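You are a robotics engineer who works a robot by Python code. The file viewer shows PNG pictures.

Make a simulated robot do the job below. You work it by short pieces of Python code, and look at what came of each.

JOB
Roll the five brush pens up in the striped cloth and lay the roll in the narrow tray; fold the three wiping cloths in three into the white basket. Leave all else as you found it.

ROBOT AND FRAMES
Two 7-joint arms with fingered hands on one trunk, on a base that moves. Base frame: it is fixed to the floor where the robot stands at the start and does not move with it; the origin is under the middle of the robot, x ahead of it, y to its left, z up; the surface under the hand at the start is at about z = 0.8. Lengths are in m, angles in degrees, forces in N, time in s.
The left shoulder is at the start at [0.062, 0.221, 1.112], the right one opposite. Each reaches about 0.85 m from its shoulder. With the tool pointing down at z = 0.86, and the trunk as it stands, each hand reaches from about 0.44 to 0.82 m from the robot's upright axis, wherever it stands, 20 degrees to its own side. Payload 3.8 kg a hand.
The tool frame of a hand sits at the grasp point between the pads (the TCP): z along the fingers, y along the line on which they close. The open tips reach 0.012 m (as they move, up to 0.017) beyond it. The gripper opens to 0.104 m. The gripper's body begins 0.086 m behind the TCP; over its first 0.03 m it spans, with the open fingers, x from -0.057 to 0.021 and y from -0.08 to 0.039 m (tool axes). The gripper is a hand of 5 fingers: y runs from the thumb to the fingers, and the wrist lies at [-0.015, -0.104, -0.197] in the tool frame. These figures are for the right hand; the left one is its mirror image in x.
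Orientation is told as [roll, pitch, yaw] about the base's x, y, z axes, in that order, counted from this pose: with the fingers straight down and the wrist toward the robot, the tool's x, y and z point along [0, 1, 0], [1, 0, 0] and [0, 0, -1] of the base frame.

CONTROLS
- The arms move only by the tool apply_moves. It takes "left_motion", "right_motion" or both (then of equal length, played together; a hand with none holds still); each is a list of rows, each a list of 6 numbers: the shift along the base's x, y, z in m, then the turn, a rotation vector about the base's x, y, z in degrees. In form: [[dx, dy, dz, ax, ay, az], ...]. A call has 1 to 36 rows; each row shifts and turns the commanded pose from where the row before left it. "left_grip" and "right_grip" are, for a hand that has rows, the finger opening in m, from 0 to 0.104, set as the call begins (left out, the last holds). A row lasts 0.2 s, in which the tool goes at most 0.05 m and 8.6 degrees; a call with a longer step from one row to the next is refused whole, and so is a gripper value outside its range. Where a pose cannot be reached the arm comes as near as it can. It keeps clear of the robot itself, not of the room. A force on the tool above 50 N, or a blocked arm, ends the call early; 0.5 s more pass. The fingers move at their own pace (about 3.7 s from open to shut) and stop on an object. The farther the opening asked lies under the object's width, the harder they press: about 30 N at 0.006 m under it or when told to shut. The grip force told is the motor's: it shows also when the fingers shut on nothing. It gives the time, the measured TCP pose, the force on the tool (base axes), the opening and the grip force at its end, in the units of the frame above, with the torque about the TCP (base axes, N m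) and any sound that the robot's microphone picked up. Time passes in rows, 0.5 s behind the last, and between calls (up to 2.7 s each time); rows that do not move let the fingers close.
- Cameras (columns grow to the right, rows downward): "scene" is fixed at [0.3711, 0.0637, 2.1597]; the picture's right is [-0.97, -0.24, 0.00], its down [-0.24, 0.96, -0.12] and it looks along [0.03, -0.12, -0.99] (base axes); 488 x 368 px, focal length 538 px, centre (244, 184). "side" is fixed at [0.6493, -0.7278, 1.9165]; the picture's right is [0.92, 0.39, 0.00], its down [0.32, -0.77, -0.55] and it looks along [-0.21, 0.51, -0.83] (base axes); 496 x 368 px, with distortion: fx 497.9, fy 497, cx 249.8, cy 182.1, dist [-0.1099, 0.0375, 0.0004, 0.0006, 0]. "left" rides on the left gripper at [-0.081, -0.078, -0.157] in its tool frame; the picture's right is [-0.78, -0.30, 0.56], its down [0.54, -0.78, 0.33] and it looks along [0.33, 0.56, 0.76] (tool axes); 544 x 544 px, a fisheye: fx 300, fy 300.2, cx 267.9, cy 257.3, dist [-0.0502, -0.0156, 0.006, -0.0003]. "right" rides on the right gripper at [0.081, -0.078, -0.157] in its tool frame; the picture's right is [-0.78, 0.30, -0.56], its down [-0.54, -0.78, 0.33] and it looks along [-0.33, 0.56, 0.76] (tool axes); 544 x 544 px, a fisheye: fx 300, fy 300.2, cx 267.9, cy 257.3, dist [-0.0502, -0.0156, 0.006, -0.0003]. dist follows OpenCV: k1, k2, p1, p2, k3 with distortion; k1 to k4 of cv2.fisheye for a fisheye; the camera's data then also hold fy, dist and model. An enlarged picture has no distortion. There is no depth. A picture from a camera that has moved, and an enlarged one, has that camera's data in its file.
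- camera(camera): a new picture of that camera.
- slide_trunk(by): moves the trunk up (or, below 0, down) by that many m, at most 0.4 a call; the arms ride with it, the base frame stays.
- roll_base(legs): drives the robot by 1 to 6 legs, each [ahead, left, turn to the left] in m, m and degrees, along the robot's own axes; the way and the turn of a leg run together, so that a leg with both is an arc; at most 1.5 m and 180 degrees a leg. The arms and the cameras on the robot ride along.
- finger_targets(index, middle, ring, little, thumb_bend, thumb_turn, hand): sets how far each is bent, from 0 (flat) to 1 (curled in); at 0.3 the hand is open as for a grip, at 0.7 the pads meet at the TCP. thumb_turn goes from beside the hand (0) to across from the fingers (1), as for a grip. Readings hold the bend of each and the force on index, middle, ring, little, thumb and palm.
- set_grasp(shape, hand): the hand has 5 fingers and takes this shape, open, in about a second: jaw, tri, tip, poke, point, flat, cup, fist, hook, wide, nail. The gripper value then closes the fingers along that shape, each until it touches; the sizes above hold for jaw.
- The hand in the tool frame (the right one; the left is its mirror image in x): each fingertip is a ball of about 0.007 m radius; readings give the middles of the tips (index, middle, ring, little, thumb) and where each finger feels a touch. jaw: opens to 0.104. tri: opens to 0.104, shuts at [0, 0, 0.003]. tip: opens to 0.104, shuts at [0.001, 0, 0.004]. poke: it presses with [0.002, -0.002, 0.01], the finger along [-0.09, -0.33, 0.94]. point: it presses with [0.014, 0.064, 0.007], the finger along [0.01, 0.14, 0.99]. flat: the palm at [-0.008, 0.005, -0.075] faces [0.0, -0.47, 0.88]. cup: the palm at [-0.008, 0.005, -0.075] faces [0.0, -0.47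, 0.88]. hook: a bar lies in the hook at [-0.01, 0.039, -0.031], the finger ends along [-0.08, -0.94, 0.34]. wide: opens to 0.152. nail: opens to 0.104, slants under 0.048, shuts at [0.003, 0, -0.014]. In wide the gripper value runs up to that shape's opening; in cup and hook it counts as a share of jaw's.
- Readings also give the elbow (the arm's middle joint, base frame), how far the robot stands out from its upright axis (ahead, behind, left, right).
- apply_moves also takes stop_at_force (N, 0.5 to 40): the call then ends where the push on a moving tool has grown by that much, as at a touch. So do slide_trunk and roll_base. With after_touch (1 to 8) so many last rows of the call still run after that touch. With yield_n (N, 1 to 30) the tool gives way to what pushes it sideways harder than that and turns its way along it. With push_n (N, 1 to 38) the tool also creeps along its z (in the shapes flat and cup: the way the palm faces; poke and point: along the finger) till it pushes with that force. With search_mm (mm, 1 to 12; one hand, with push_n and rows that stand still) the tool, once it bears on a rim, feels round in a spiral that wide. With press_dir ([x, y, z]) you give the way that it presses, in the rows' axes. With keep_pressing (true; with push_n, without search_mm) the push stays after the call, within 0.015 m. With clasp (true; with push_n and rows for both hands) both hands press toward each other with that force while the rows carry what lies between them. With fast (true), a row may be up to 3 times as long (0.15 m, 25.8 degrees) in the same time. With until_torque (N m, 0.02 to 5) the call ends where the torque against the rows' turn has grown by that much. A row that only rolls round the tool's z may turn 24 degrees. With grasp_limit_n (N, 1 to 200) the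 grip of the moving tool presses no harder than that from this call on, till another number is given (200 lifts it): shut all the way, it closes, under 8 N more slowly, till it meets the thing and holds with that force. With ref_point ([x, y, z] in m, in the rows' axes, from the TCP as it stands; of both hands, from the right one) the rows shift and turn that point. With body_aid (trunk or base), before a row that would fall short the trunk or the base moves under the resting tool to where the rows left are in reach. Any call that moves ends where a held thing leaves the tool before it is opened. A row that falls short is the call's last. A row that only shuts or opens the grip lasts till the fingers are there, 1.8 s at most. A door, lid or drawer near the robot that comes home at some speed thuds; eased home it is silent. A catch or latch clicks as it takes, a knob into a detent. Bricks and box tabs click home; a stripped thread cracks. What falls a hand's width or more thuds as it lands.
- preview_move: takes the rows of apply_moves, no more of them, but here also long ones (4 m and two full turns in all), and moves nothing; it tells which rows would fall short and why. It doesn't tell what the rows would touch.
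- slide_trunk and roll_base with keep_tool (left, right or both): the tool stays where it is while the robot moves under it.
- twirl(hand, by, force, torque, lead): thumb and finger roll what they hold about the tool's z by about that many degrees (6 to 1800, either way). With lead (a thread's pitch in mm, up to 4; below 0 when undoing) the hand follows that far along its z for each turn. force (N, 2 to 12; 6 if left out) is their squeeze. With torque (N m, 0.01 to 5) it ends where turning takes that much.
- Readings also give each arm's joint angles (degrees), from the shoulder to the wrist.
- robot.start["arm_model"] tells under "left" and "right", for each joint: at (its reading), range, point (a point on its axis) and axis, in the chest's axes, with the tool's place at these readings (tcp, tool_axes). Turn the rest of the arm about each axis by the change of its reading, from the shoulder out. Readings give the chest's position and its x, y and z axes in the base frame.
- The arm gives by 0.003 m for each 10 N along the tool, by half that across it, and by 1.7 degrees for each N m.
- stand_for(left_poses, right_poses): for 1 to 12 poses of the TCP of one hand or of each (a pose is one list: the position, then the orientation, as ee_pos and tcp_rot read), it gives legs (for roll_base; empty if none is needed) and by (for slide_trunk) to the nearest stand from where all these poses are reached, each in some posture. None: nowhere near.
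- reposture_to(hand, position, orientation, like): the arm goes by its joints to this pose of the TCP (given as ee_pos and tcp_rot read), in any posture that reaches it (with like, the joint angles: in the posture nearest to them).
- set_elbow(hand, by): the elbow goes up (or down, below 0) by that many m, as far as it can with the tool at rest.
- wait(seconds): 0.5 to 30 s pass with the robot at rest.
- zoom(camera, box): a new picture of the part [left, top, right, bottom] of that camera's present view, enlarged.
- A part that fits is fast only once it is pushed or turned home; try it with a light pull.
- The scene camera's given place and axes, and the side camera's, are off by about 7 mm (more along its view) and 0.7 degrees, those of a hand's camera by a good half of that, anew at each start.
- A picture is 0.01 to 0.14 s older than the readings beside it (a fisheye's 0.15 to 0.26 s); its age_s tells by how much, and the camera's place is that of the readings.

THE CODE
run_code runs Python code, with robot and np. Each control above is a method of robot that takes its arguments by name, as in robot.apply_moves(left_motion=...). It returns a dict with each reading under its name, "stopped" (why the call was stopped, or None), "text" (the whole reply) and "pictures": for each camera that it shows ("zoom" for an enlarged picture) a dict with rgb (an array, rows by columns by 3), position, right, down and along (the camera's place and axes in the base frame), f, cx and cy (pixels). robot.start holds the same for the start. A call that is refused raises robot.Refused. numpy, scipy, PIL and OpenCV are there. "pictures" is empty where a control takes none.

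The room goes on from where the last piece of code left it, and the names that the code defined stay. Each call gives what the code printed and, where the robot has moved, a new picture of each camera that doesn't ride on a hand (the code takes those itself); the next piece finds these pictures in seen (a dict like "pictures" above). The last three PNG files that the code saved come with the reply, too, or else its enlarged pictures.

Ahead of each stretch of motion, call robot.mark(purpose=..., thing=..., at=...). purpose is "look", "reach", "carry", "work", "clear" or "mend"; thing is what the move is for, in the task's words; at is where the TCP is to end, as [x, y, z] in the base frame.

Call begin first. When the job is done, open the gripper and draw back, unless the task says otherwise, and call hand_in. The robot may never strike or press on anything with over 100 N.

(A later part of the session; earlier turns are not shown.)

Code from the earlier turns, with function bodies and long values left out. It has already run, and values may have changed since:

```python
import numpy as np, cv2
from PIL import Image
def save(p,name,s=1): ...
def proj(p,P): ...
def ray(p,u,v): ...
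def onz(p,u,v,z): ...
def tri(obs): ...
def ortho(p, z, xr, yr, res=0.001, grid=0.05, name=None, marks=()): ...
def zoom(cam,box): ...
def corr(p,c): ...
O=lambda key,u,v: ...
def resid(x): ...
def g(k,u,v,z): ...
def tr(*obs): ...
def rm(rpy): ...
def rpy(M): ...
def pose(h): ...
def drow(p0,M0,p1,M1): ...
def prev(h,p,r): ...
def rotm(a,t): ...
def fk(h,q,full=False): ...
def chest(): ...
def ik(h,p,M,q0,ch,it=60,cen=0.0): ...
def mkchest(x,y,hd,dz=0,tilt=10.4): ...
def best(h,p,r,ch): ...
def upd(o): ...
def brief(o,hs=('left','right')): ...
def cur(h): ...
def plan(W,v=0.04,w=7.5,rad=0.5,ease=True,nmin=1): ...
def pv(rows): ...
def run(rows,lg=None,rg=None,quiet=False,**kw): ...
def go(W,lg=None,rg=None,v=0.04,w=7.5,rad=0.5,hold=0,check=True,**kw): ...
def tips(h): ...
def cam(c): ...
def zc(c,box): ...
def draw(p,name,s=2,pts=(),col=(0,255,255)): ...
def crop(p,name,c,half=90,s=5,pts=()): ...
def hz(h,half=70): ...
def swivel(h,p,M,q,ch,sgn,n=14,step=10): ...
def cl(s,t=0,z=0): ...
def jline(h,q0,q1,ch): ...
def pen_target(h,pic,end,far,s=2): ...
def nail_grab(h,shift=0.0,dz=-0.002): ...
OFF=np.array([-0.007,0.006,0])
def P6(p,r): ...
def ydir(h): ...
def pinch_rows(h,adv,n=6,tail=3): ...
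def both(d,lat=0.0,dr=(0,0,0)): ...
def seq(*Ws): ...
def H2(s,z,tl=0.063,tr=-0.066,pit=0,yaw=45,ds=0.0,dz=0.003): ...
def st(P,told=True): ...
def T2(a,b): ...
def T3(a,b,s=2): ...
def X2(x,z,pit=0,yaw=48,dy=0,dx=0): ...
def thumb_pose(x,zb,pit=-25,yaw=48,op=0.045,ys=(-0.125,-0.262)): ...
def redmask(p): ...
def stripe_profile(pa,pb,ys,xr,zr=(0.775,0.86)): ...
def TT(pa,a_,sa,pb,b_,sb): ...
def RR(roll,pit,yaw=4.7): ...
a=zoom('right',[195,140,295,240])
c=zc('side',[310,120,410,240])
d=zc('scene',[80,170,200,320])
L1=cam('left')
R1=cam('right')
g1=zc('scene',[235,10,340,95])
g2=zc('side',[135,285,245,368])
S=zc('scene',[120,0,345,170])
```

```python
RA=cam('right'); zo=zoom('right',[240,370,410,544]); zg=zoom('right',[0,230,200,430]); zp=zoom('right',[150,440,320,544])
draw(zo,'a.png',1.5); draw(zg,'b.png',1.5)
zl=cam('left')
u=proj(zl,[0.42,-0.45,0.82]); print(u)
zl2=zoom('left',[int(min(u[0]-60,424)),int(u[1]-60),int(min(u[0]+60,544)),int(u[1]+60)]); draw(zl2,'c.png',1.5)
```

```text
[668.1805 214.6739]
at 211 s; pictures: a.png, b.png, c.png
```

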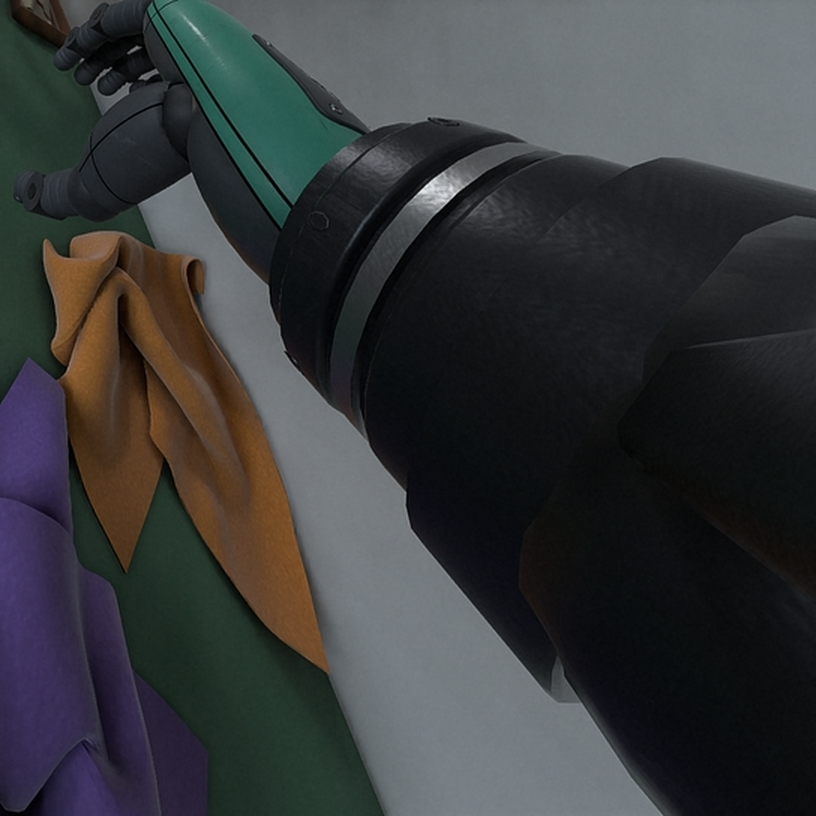

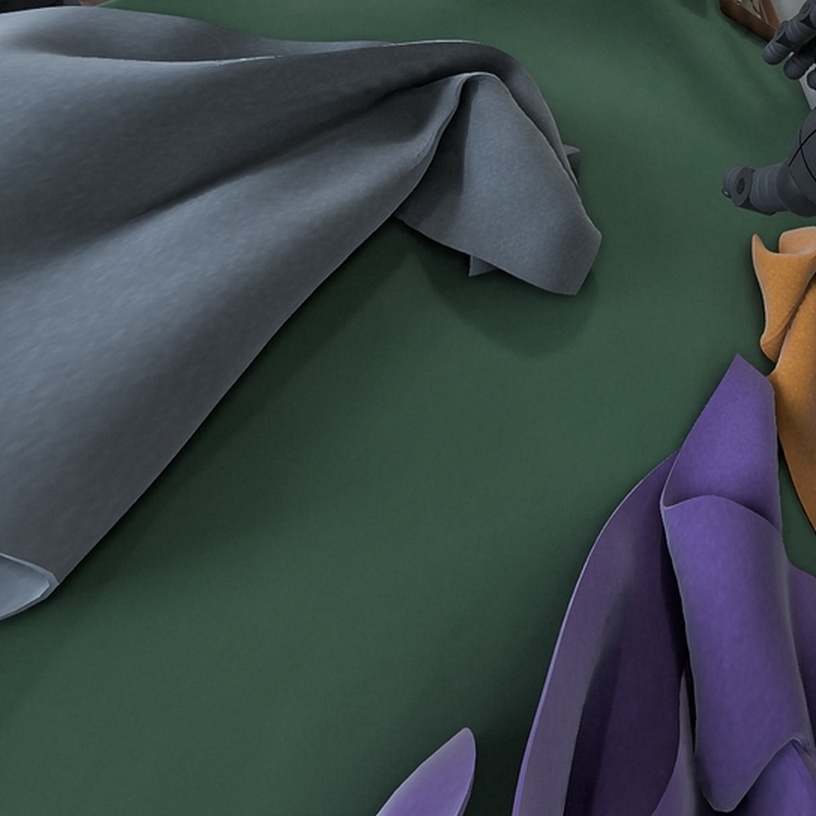

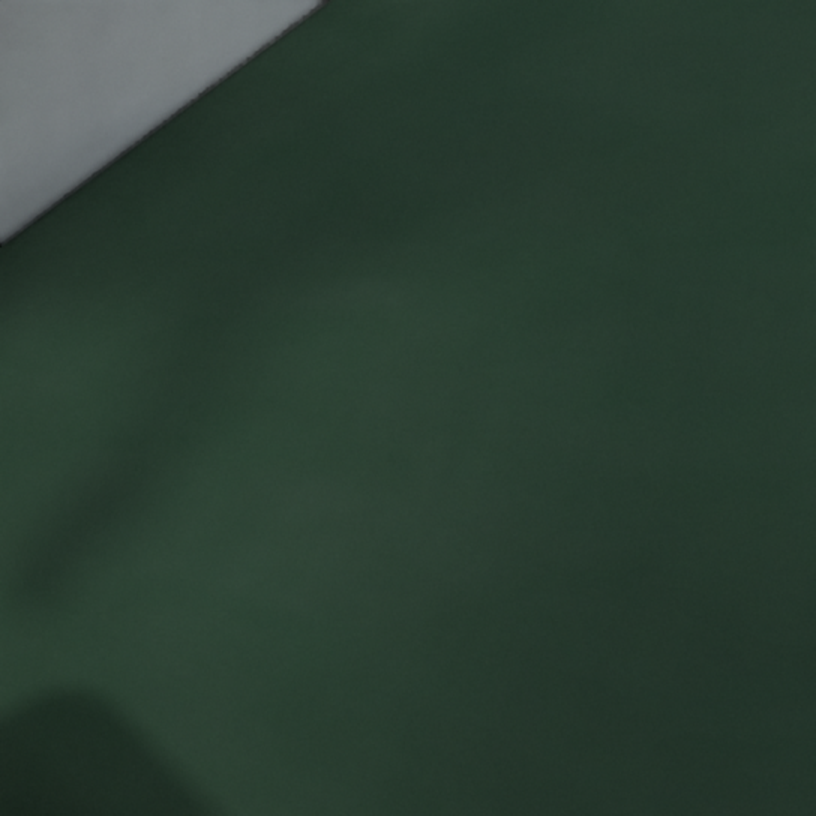

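```python
w=draw(g1,None,2).shape[1]; print(w)
print('A',TT(g1,(846,600),2,g2,(1104-w,155),2))
print('C',TT(g1,(157,498),2,g2,(1842-w,352),2))
print('D',TT(g1,(292,289),2,g2,(1639-w,571),2))
print('ridge top',TT(g1,(452,664),2,g2,(1556-w,93),2))
for uv in [(828,500),(812,410),(770,345),(770,615),(700,625),(600,645)]: print(uv,onz(g1,uv[0]/2,uv[1]/2,0.803)+OFF)
for uv in [(838,200),(765,700)]: print('edge',onz(g1,uv[0]/2,uv[1]/2,0.80)+OFF)
W={'right':[np.r_[0.42,-0.46,0.93,0,-10,35],np.r_[0.335,-0.445,0.86,0,0,-15]],'left':[np.r_[0.50,-0.12,0.95,0,-5,-25],np.r_[0.47,-0.22,0.93,0,0,-50]]}
rows,_=plan(W,0.04,8); print(len(rows['left']),pv(rows))
```

```text
976
A (array([ 0.2753, -0.4435,  0.7853]), 0.0003)
C (array([ 0.4864, -0.4191,  0.7999]), 0.0001)
D (array([ 0.4619, -0.4919,  0.8037]), 0.0003)
ridge top (array([ 0.3874, -0.3869,  0.809 ]), 0.0)
(828, 500) [ 0.2821 -0.4601  0.803 ]
(812, 410) [ 0.2931 -0.4867  0.803 ]
(770, 345) [ 0.31   -0.5037  0.803 ]
(770, 615) [ 0.2911 -0.4208  0.803 ]
(700, 625) [ 0.3108 -0.4127  0.803 ]
(600, 645) [ 0.3386 -0.3993  0.803 ]
edge [ 0.3001 -0.5551  0.8   ]
edge [ 0.2864 -0.3956  0.8   ]
preview 15 rows: every row is in reach
15 True
at 211 s; pictures: scene, side
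```

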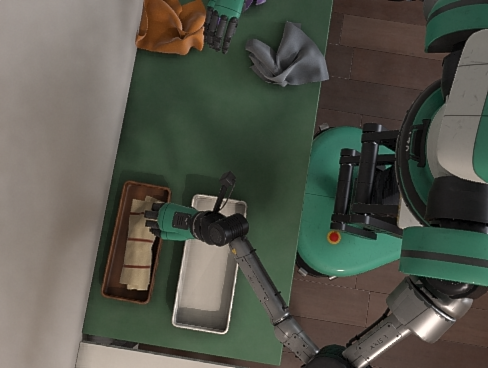

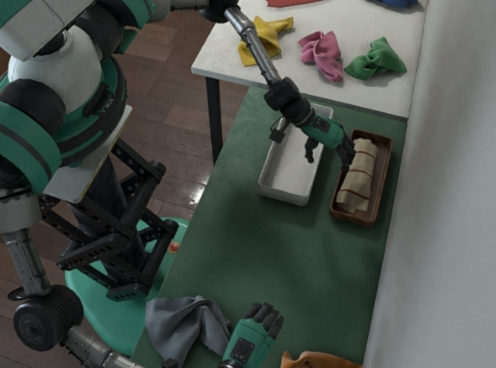

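```python
robot.mark(purpose='reach',thing='grey wiping cloth',at=[0.314,-0.45,0.81])
W={'right':[np.r_[0.41,-0.46,0.915,0,-8,25],np.r_[0.318,-0.451,0.845,0,0,-16]],'left':[np.r_[0.51,-0.07,0.955,-20,-4,0],np.r_[0.48,-0.13,0.97,-42,0,0]]}
o=go(W,rg=0.043,lg=0.06,v=0.04,w=8)
R1=cam('right'); L1=cam('left')
draw(R1,'a.png',2,pts=[t*[1,1,0]+[0,0,0.80] for t in tips('right')]); draw(L1,'b.png',2)
print(tips('right'))
```

```text
preview 15 rows: every row is in reach
t 214.5 stopped: None
  right p [0.3176, -0.4508, 0.8453] r [0.0, -0.2, -16.0] F [-0.4, 0.4, 0.2] gap 0.0421 gf 0.0 ff [0.0, 0.0, 0.0, 0.0, 0.0, 0.0] q [-40.4, 18.8, -1.7, 142.9, -10.5, -68.0, 39.8]
  left p [0.4803, -0.1302, 0.9698] r [-42.2, -0.2, 0.1] F [0.4, -0.1, -0.7] gap 0.0608 gf 0.0 ff [0.1, 0.1, 0.0, 0.1, 0.0, 0.1] q [49.3, 58.0, -66.1, 116.3, 52.8, -33.9, 70.6]
  | left joints allow a turn about the tool's z of: [10.0, -130.0] / right joints allow a turn about the tool's z of: [40.0, -210.0]
[[ 0.3457 -0.4524  0.841 ]
 [ 0.3418 -0.4696  0.8413]
 [ 0.3376 -0.4861  0.8455]
 [ 0.3355 -0.5008  0.8578]
 [ 0.2885 -0.442   0.8418]]
at 214 s; pictures: scene, side, a.png, b.png
```

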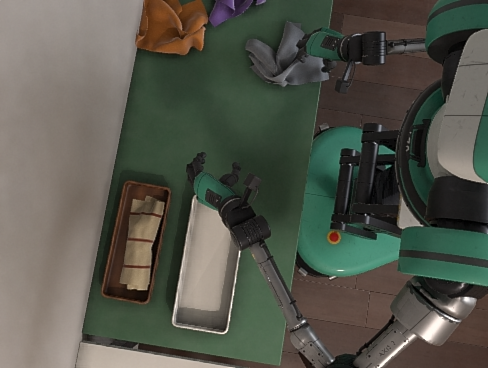

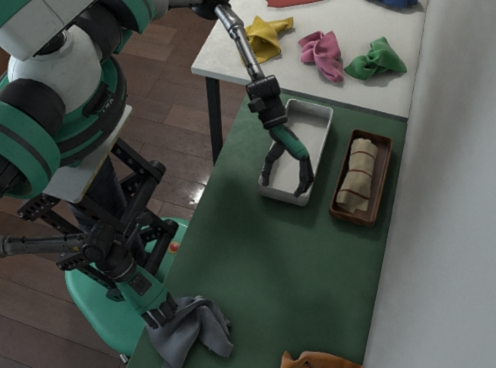

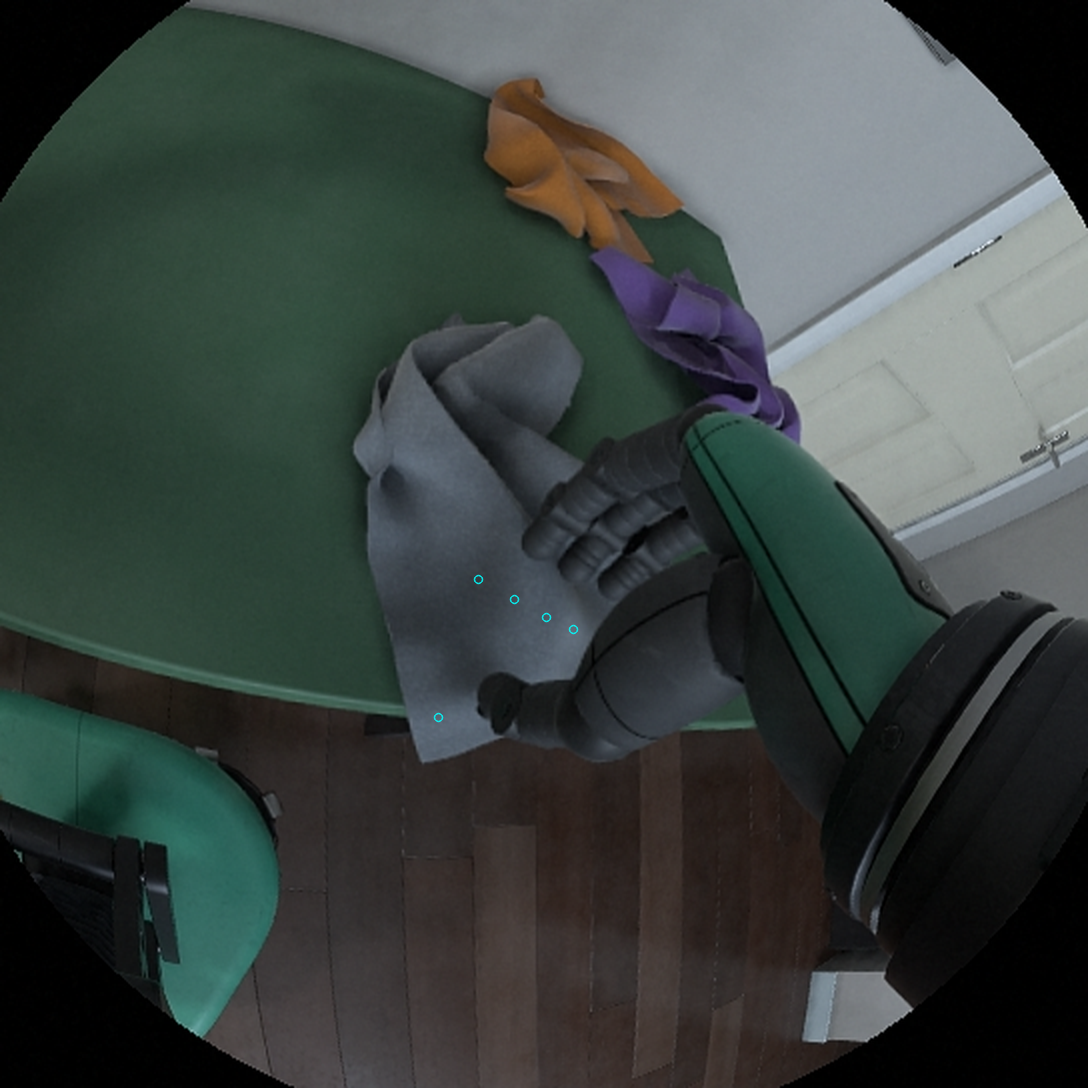

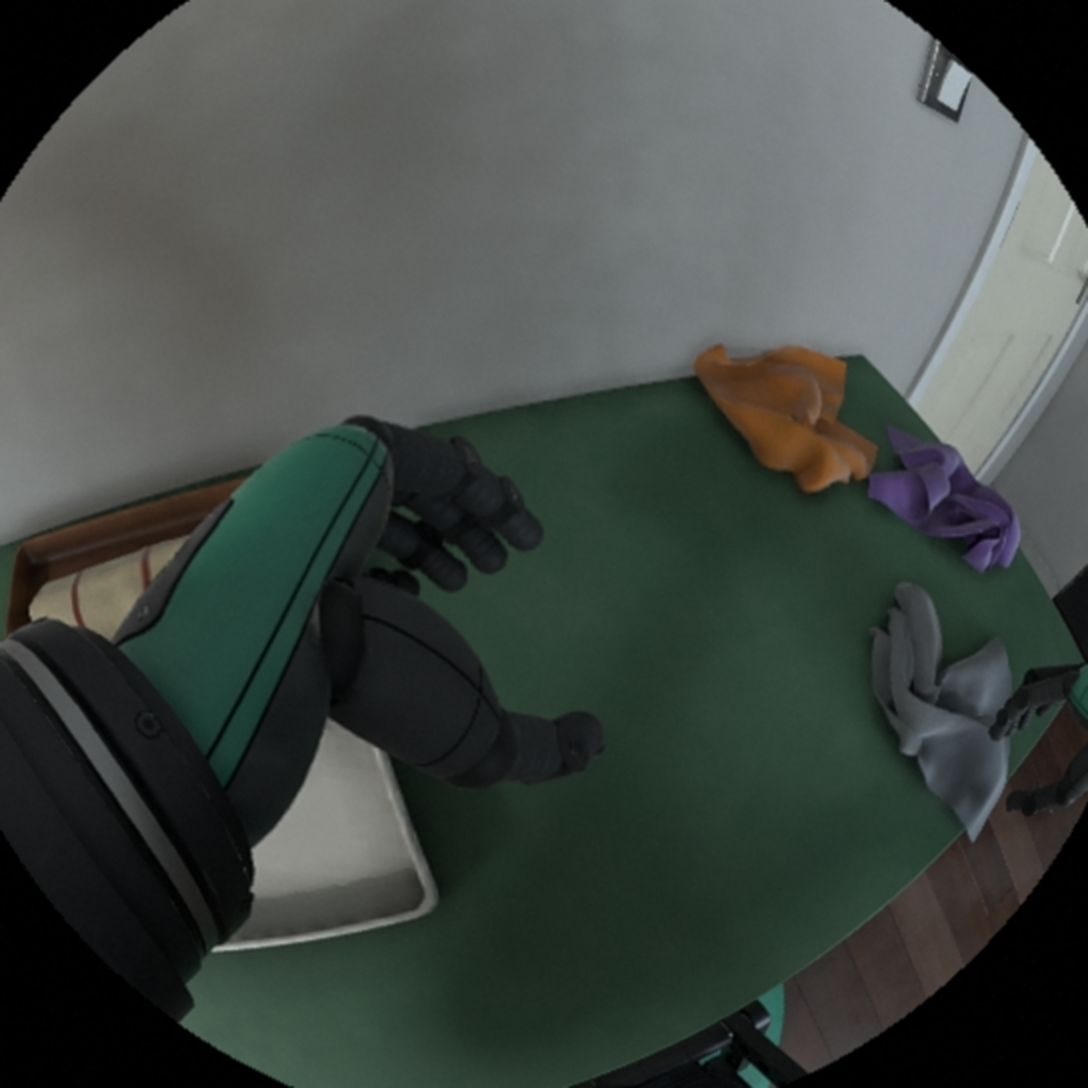

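```python
robot.mark(purpose='reach',thing='grey wiping cloth',at=[0.33,-0.458,0.807])
o=go({'right':[np.r_[0.3185,-0.455,0.815,0,0,-16]]},v=0.012)
o=go({'right':[np.r_[0.3195,-0.455,0.803,0,0,-16]]},v=0.004,stop_at_force=2.5)
yd=ydir('right')
o=run({'right':[list(yd*0.004)+[0,0,0]]*3+[[0]*6]*2},push_n=7)
z1=hz('right',90)
o=run({'right':pinch_rows('right',0.010,7,3)},rg=0.0,push_n=7,grasp_limit_n=15)
z2=hz('right',90); print(tips('right'))
```

```text
preview 4 rows: every row is in reach
t 215.7 stopped: None
  right p [0.3184, -0.455, 0.8149] r [-0.2, 0.3, -15.9] F [-0.7, 0.2, 0.6] gap 0.0421 gf 0.0 ff [0.0, 0.0, 0.1, 0.0, 0.1, 0.0] q [-40.2, 18.4, -2.0, 137.6, -11.0, -63.5, 40.4]
  | right joints allow a turn about the tool's z of: [40.0, -70.0]
preview 5 rows: every row is in reach
t 217.3 stopped: stopped in row 5 (right hand): the force on the tool changed by as much as was asked; the commanded pose now lies on the row's line, as far along as the tool got
  right p [0.3194, -0.4548, 0.8074] r [0.0, 0.0, -15.8] F [-0.5, 0.3, 0.6] gap 0.0421 gf 0.0 ff [0.0, 0.0, 0.1, 0.0, 0.0, 0.0] q [-40.2, 18.2, -2.2, 136.2, -11.5, -61.7, 40.8]
  | right joints allow a turn about the tool's z of: [40.0, -70.0] / stopped in row 5 (right hand): the force on the tool changed by as much as was asked; the commanded pose now lies on the row's line, as far along as the tool got
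t 218.6 stopped: None
  right p [0.3303, -0.4573, 0.8067] r [0.1, 0.1, -15.8] F [-2.4, 0.8, 7.1] gap 0.0433 gf 0.0 ff [0.0, 0.1, 0.0, 0.1, 0.0, 0.0] q [-37.5, 18.6, -1.8, 134.6, -9.7, -62.7, 39.9]
  | right joints allow a turn about the tool's z of: [40.0, -70.0]
t 221.1 stopped: None
  right p [0.3411, -0.4606, 0.8068] r [0.1, -0.2, -15.8] F [-1.1, 0.8, 5.0] gap 0.0 gf 15.1 ff [0.0, 0.1, 0.1, 0.0, 0.0, 0.0] q [-35.6, 18.9, -1.5, 133.5, -8.7, -63.1, 39.4]
  | right joints allow a turn about the tool's z of: [40.0, -70.0]
[[ 0.3373 -0.4544  0.8059]
 [ 0.3402 -0.4712  0.8019]
 [ 0.3332 -0.4862  0.8061]
 [ 0.3313 -0.5023  0.8186]
 [ 0.3326 -0.4608  0.8036]]
at 221 s; pictures: scene, side, 490_zoom.png, 492_zoom.png
```

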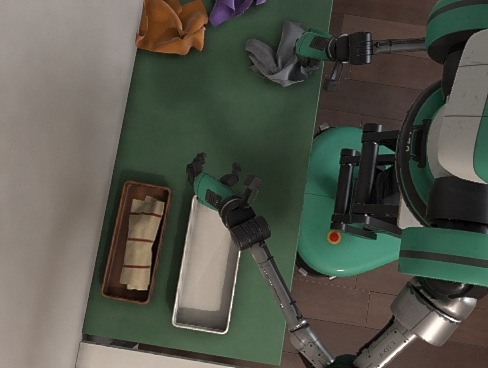

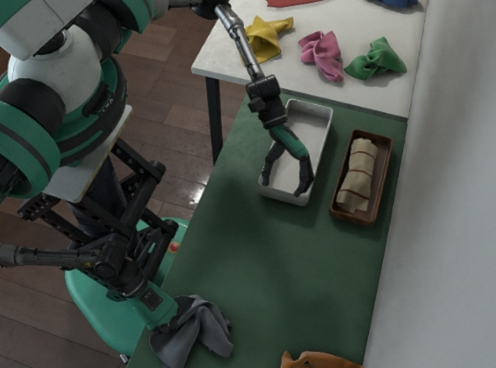

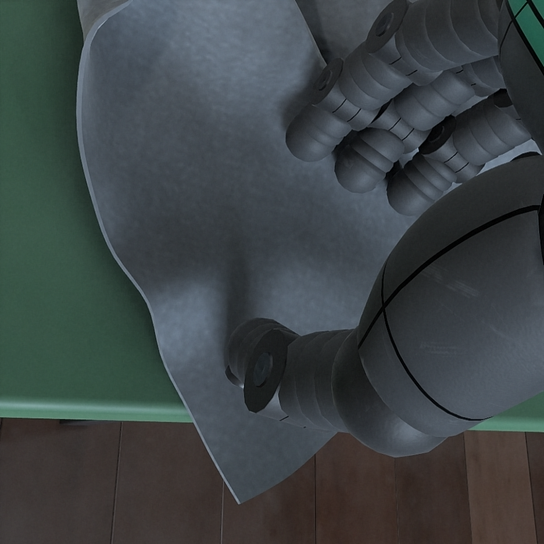

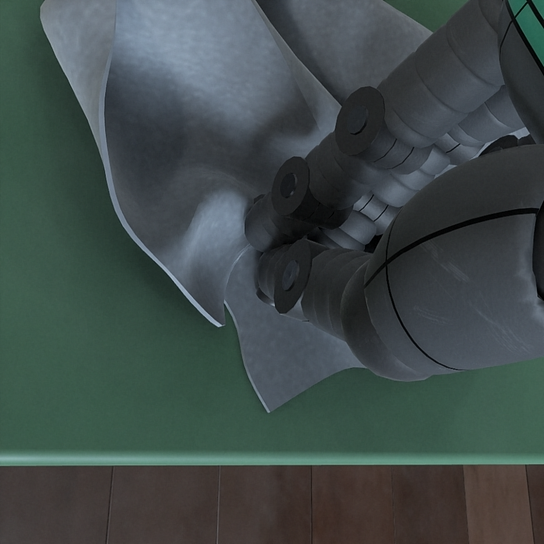

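```python
robot.mark(purpose='carry',thing='grey wiping cloth',at=[0.50,-0.34,1.14])
W={'right':[np.r_[0.37,-0.455,0.87,0,0,-12],np.r_[0.46,-0.40,1.02,0,-10,5],np.r_[0.50,-0.34,1.14,0,-20,10]]}
o=go(W,v=0.035,w=6,hold=2)
R1=cam('right'); L1=cam('left')
draw(R1,'a.png',2); draw(L1,'b.png',2)
c=zc('side',[170,150,370,350]); d=zc('scene',[130,20,330,200])
Image.fromarray(np.hstack([draw(c,None,2)[:736],draw(d,None,2)[:736]])).save('c.png')
```

```text
preview 15 rows: every row is in reach
t 224.6 stopped: None
  right p [0.4997, -0.3404, 1.1378] r [0.4, -19.9, 9.9] F [-0.9, 1.0, -0.2] gap 0.0 gf 15.1 ff [0.0, 0.2, 0.1, 0.1, 0.0, 0.0] q [29.3, 21.0, -13.1, 136.8, 15.2, -99.8, 22.7]
  | right joints allow a turn about the tool's z of: [60.0, -230.0]
at 226 s; pictures: scene, side, a.png, b.png, c.png
```

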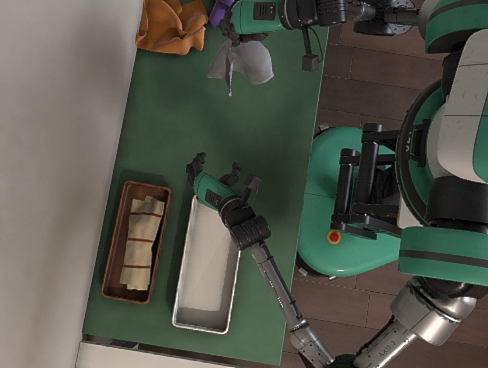

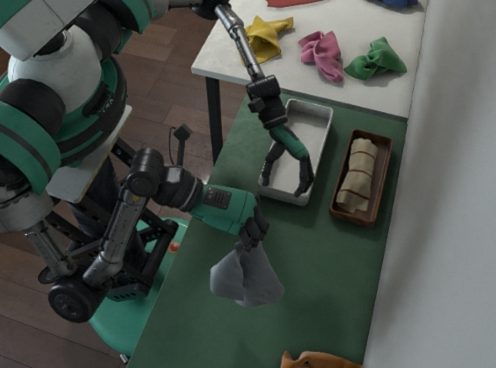

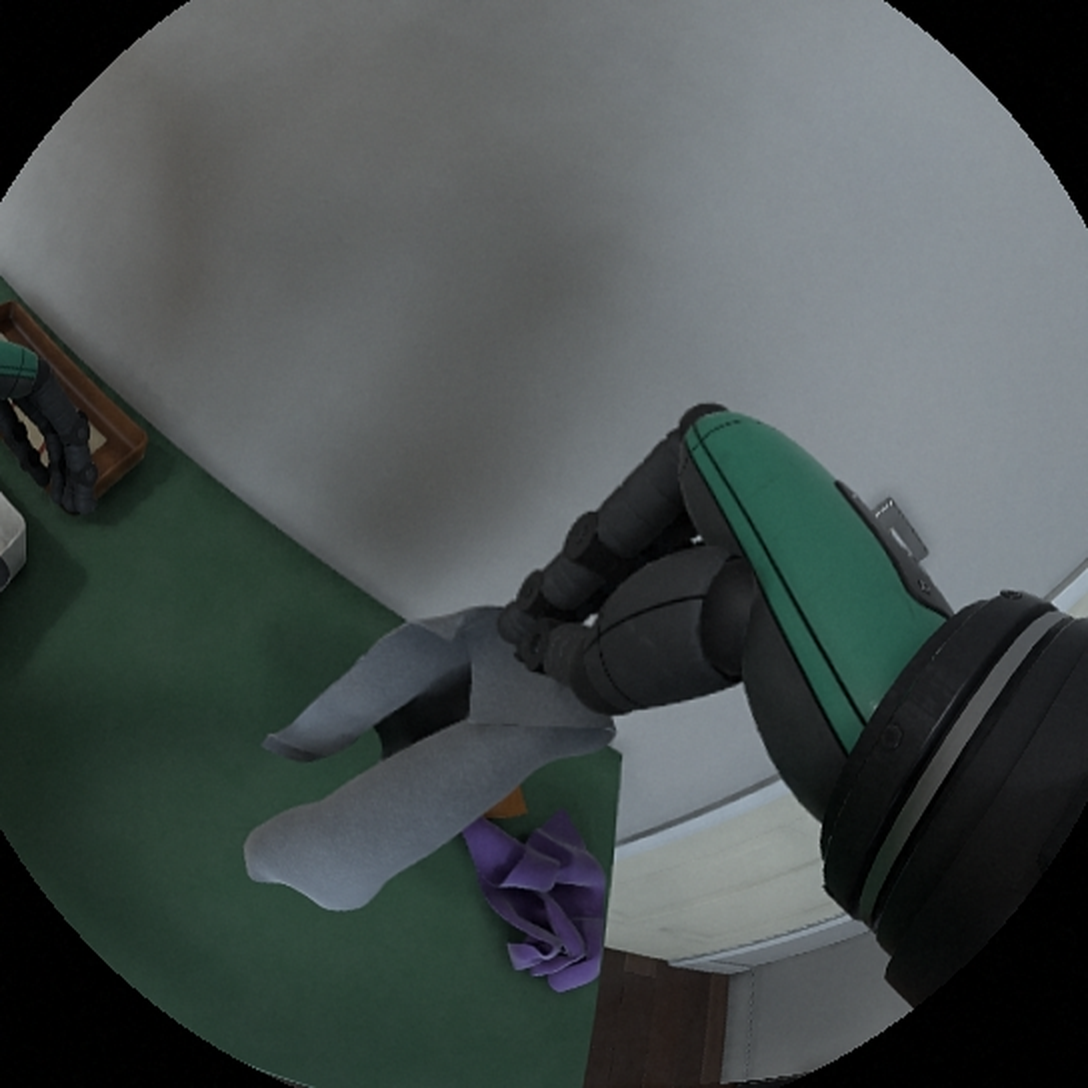

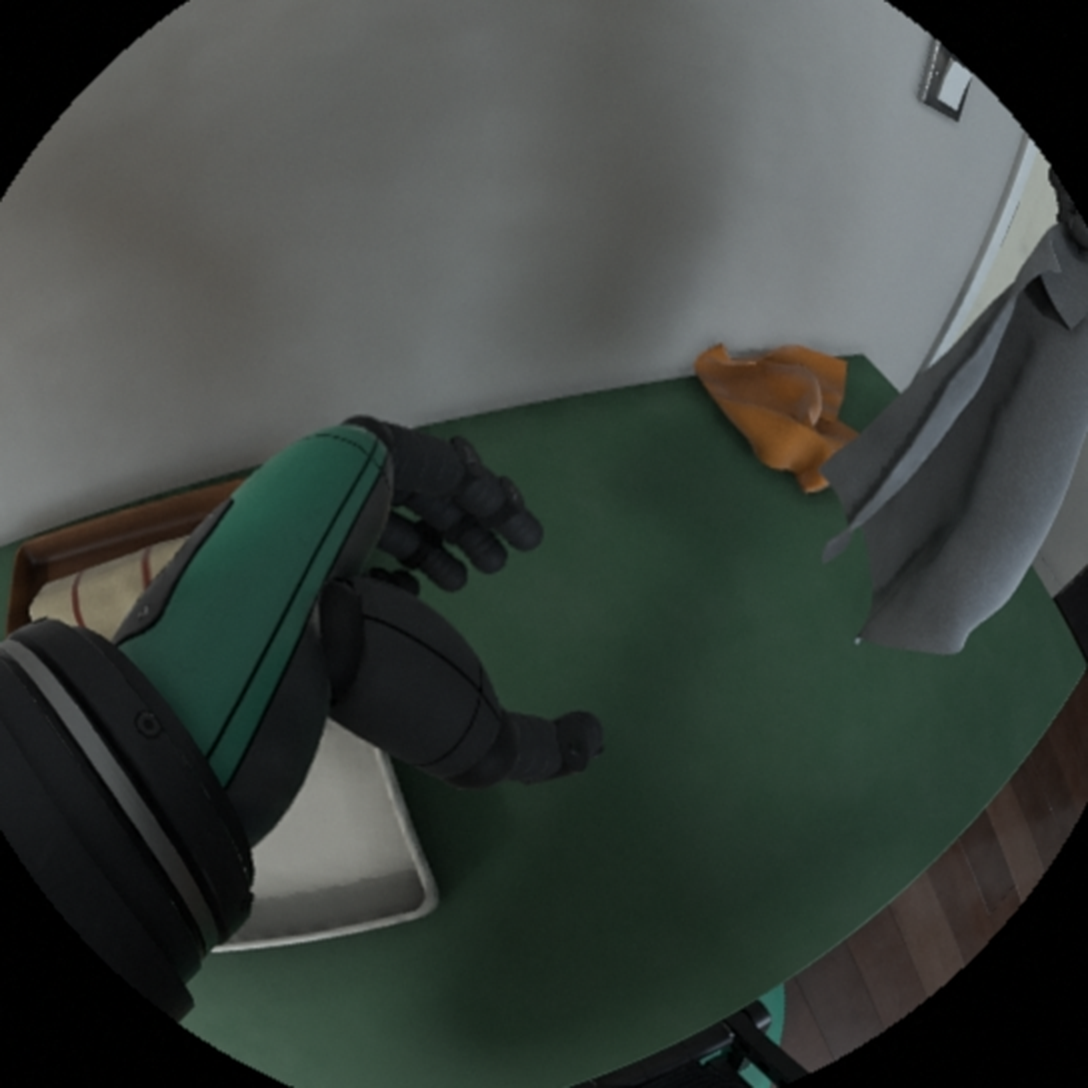

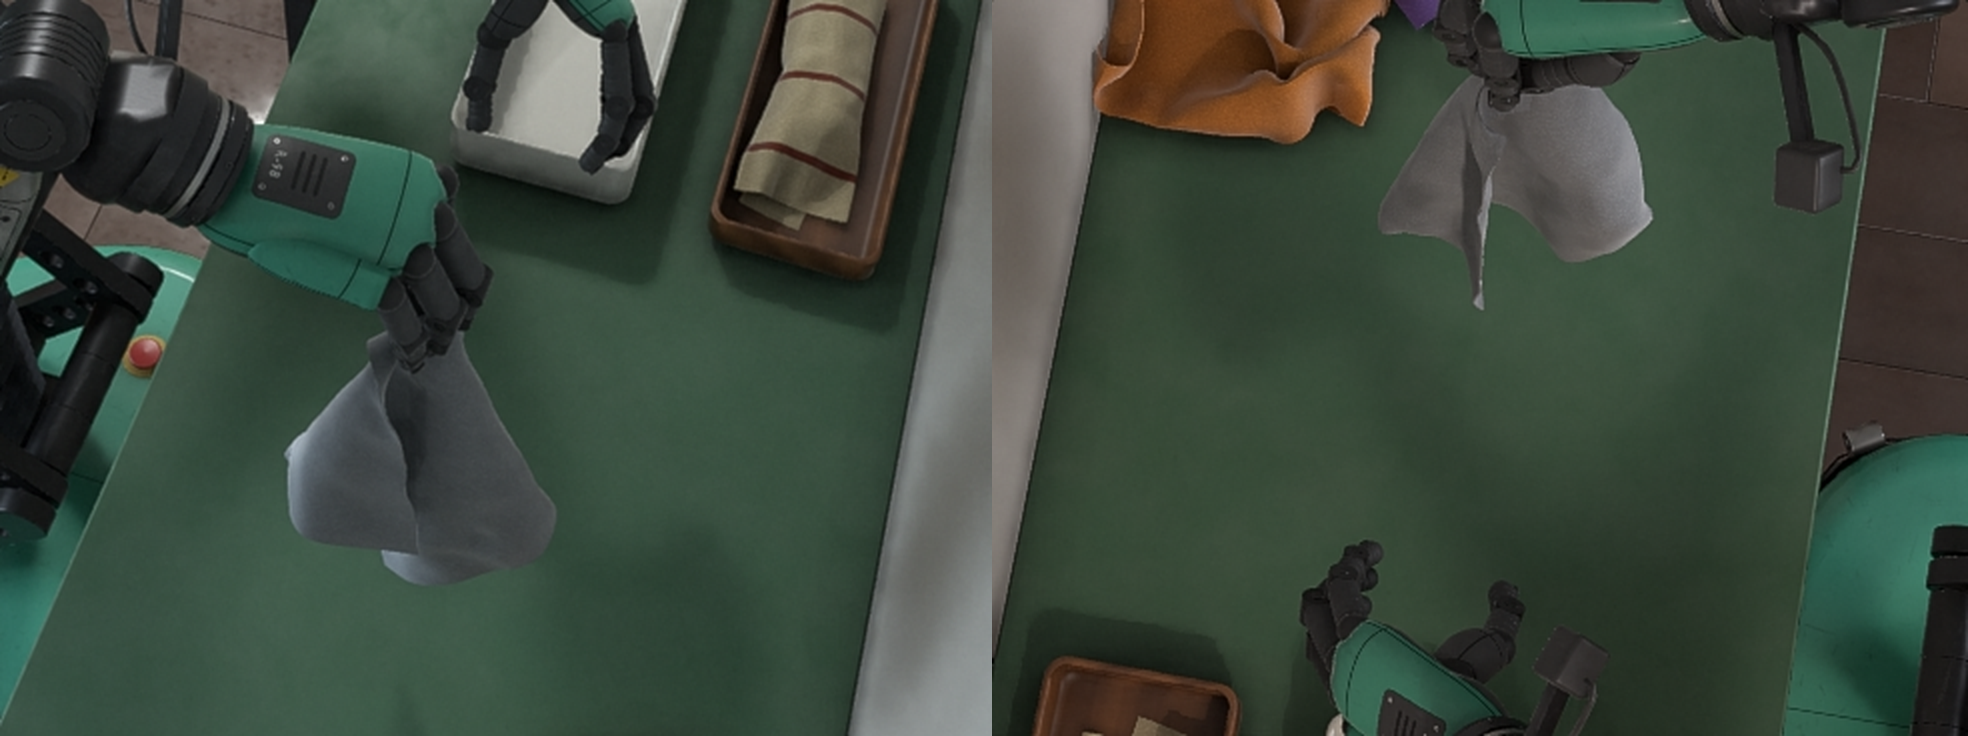

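```python
print('C',T3((262,745),(823,560)))
zl=zoom('left',[390,100,544,340]); draw(zl,'a.png',2)
zr=zoom('right',[110,290,270,460]); draw(zr,'b.png',2)
print('C scene/left',TT(d,(1481-992,308),2,L1,(823,560),2))
```

```text
C (array([ 0.5057, -0.3048,  0.9113]), np.float64(0.0033))
C scene/left (array([ 0.5033, -0.302 ,  0.912 ]), 0.0017)
at 229 s; pictures: a.png, b.png
```

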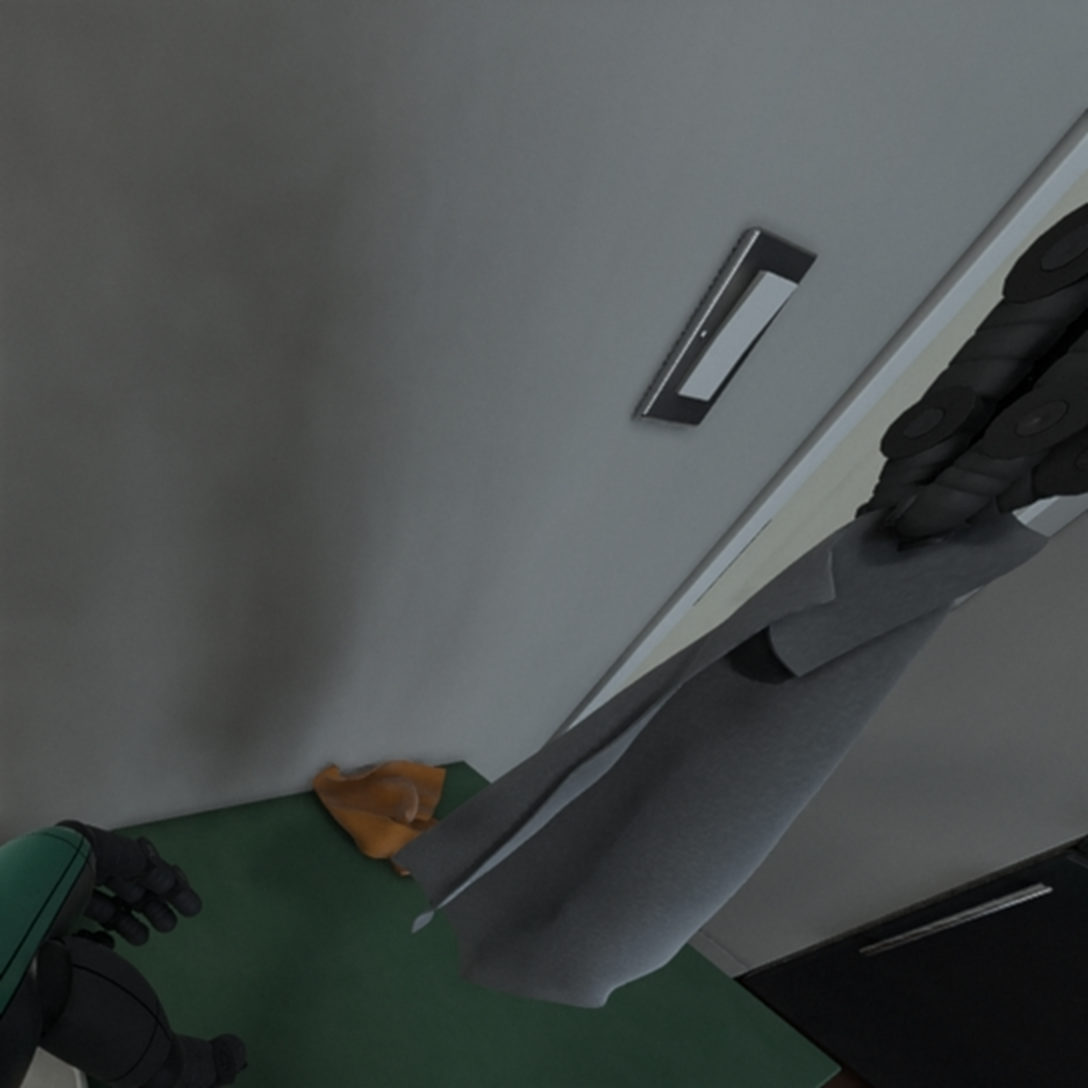

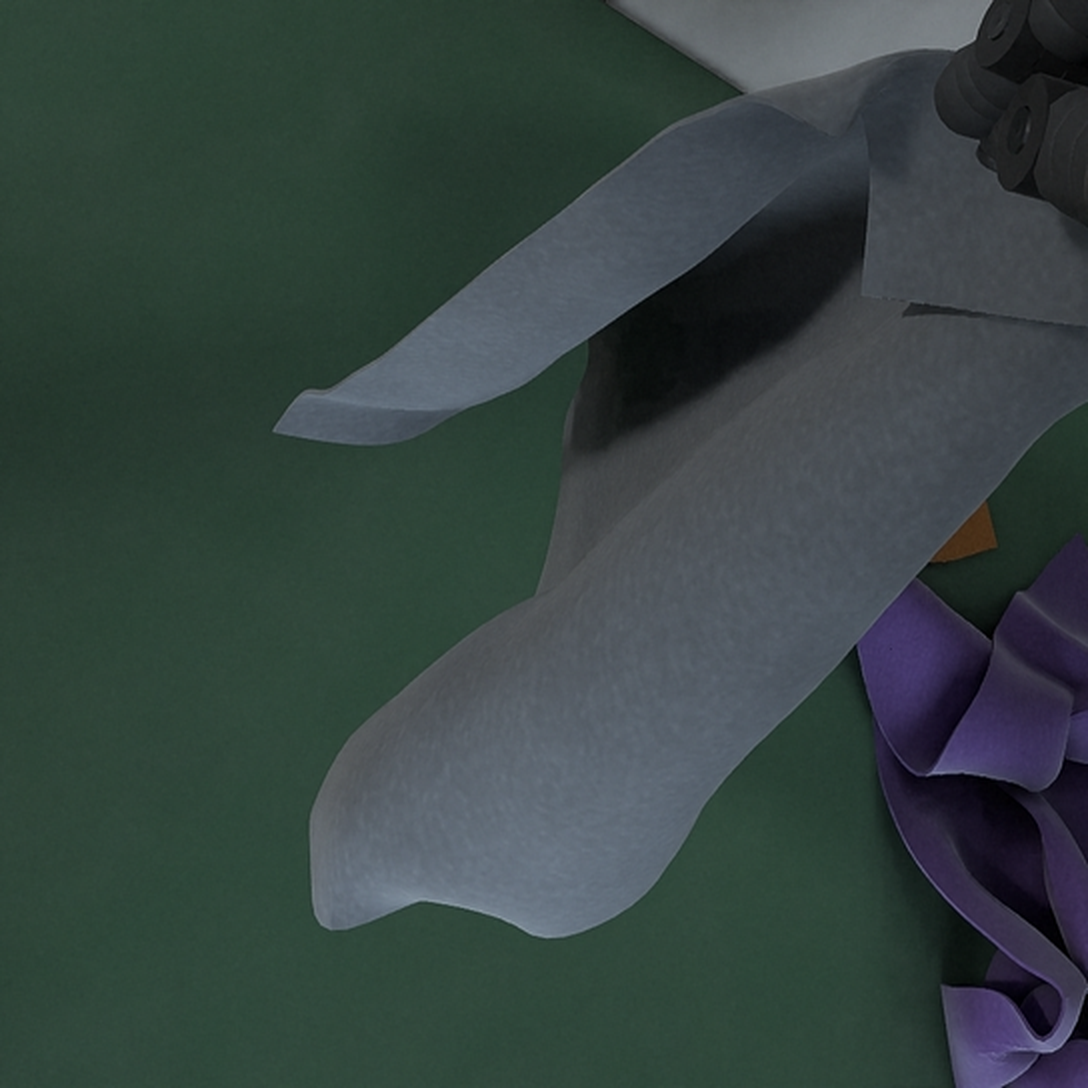

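```python
robot.mark(purpose='reach',thing='grey wiping cloth',at=[0.505,-0.32,0.933])
W={'left':[np.r_[0.503,-0.265,0.965,-55,0,0]]}
o=go(W,lg=0.05,v=0.03,w=6)
R1=cam('right'); L1=cam('left')
draw(L1,'b.png',2,pts=[[0.505,-0.32,0.933],[0.504,-0.303,0.911]])
zr=zoom('right',[90,280,270,460]); draw(zr,'a.png',2,pts=[[0.505,-0.32,0.933],[0.504,-0.303,0.911]])
d=zc('scene',[180,30,290,140]); draw(d,'c.png',2,pts=[np.array([0.505,-0.32,0.933])-OFF])
```

```text
preview 6 rows: every row is in reach
t 230.8 stopped: None
  left p [0.5026, -0.2651, 0.9654] r [-54.8, 0.1, 0.2] F [0.2, -0.1, -0.5] gap 0.0499 gf 0.1 ff [0.0, 0.0, 0.0, 0.0, 0.0, 0.0] q [44.5, 35.1, -64.9, 104.9, 38.1, -31.5, 82.5]
  | left joints allow a turn about the tool's z of: [300.0, -150.0]
at 232 s; pictures: scene, side, b.png, a.png, c.png
```

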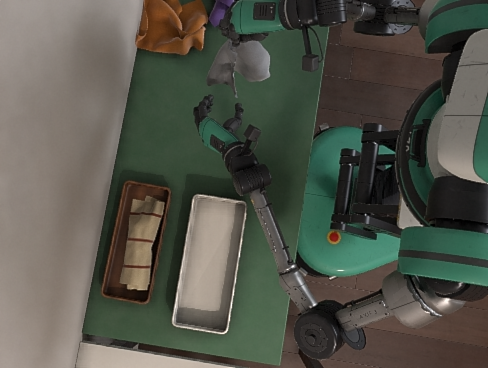

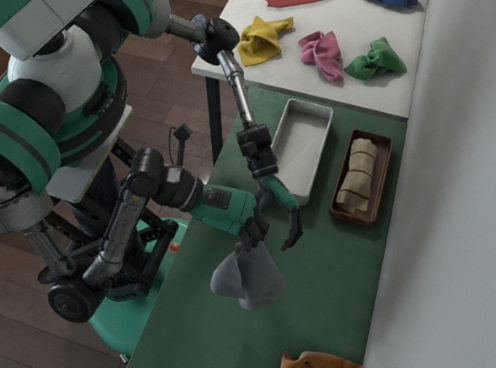

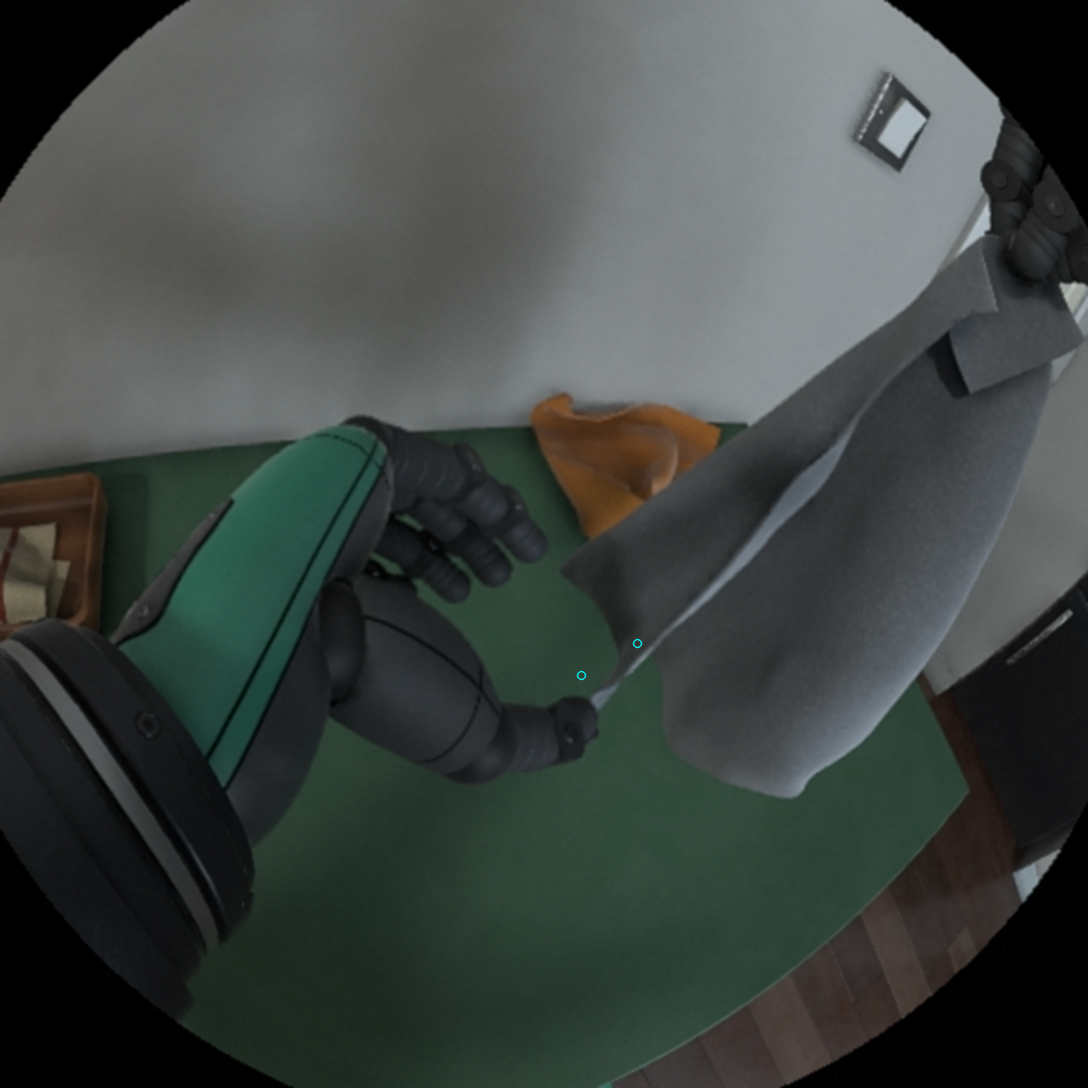

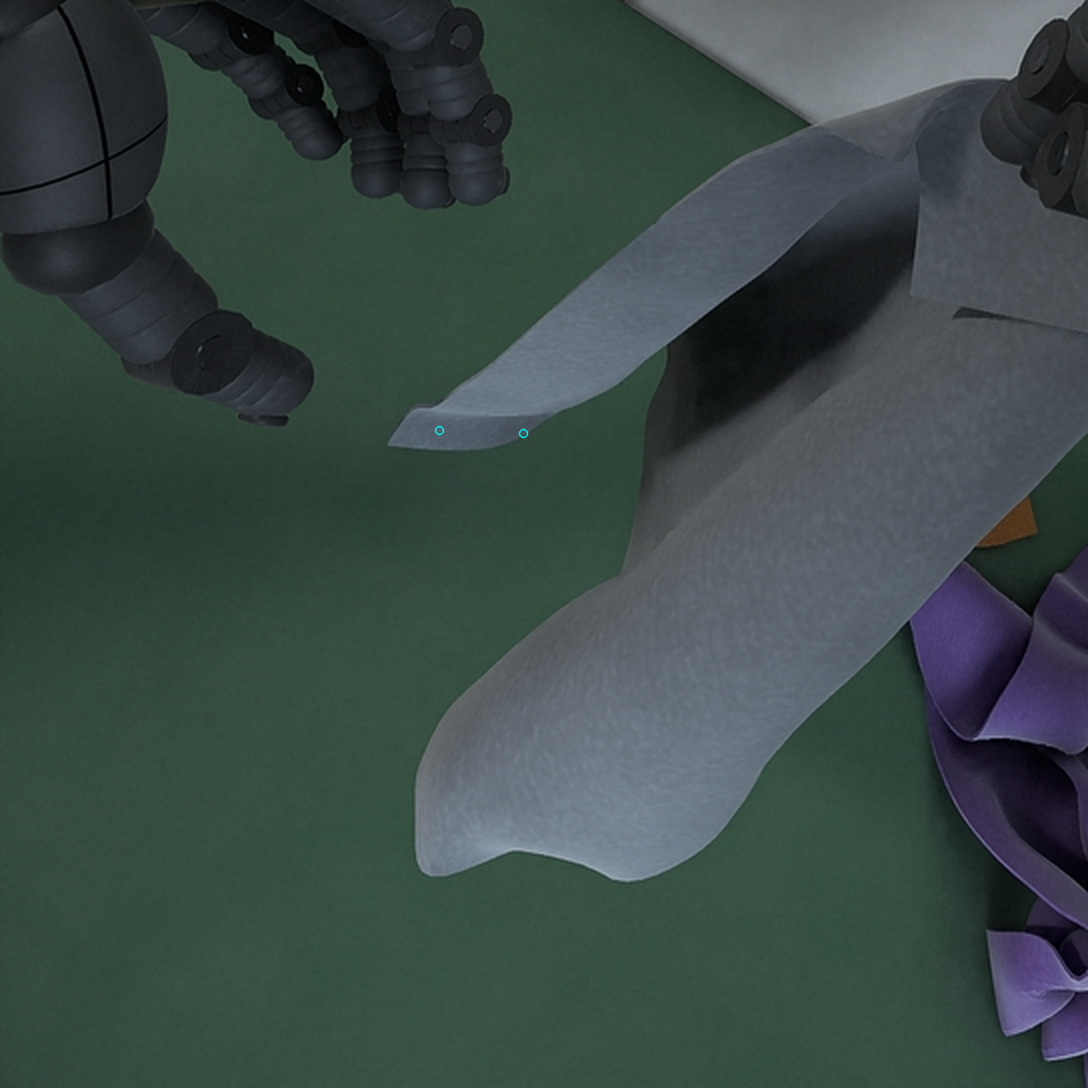

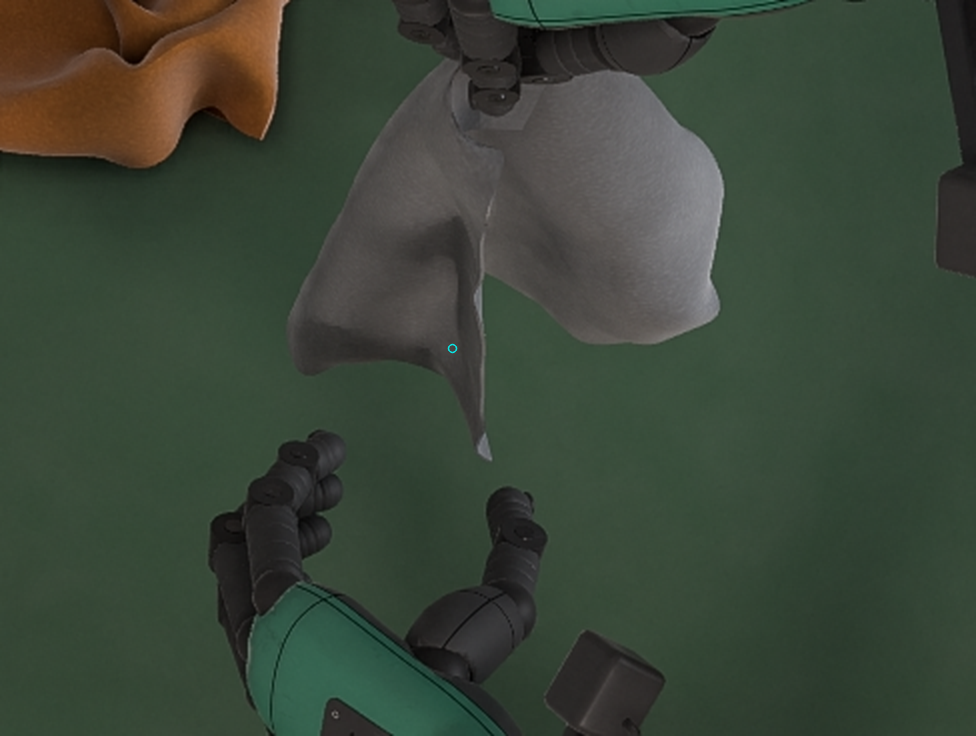

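```python
zr=zoom('right',[130,300,230,400]); zl=zoom('left',[270,290,370,390]); d=zc('scene',[215,65,265,115])
Image.fromarray(np.hstack([draw(zr,None,1.3)[:700],draw(zl,None,1.3)[:700],draw(d,None,1.91)[:700]])).save('a.png')
print(draw(zr,None,1.3).shape,draw(d,None,1.91).shape)
```

```text
(707, 707, 3) (702, 932, 3)
at 235 s; pictures: none, as the robot has not moved
```

View /tmp/a.png

```text
The path /tmp/a.png does not exist. Please provide a valid path.
```

```python
def panel(ims,name,h=700):
    out=[]
    for im in ims:
        s=h/im.shape[0]; out.append(np.array(Image.fromarray(im).resize((int(round(im.shape[1]*s)),h),Image.LANCZOS)))
    Image.fromarray(np.hstack(out)).save(name); return [o.shape[1] for o in out]
print(panel([draw(zr,None,1),draw(zl,None,1),draw(d,None,1)],'p.png',544))
```

```text
[544, 544, 721]
at 235 s; pictures: p.png
```

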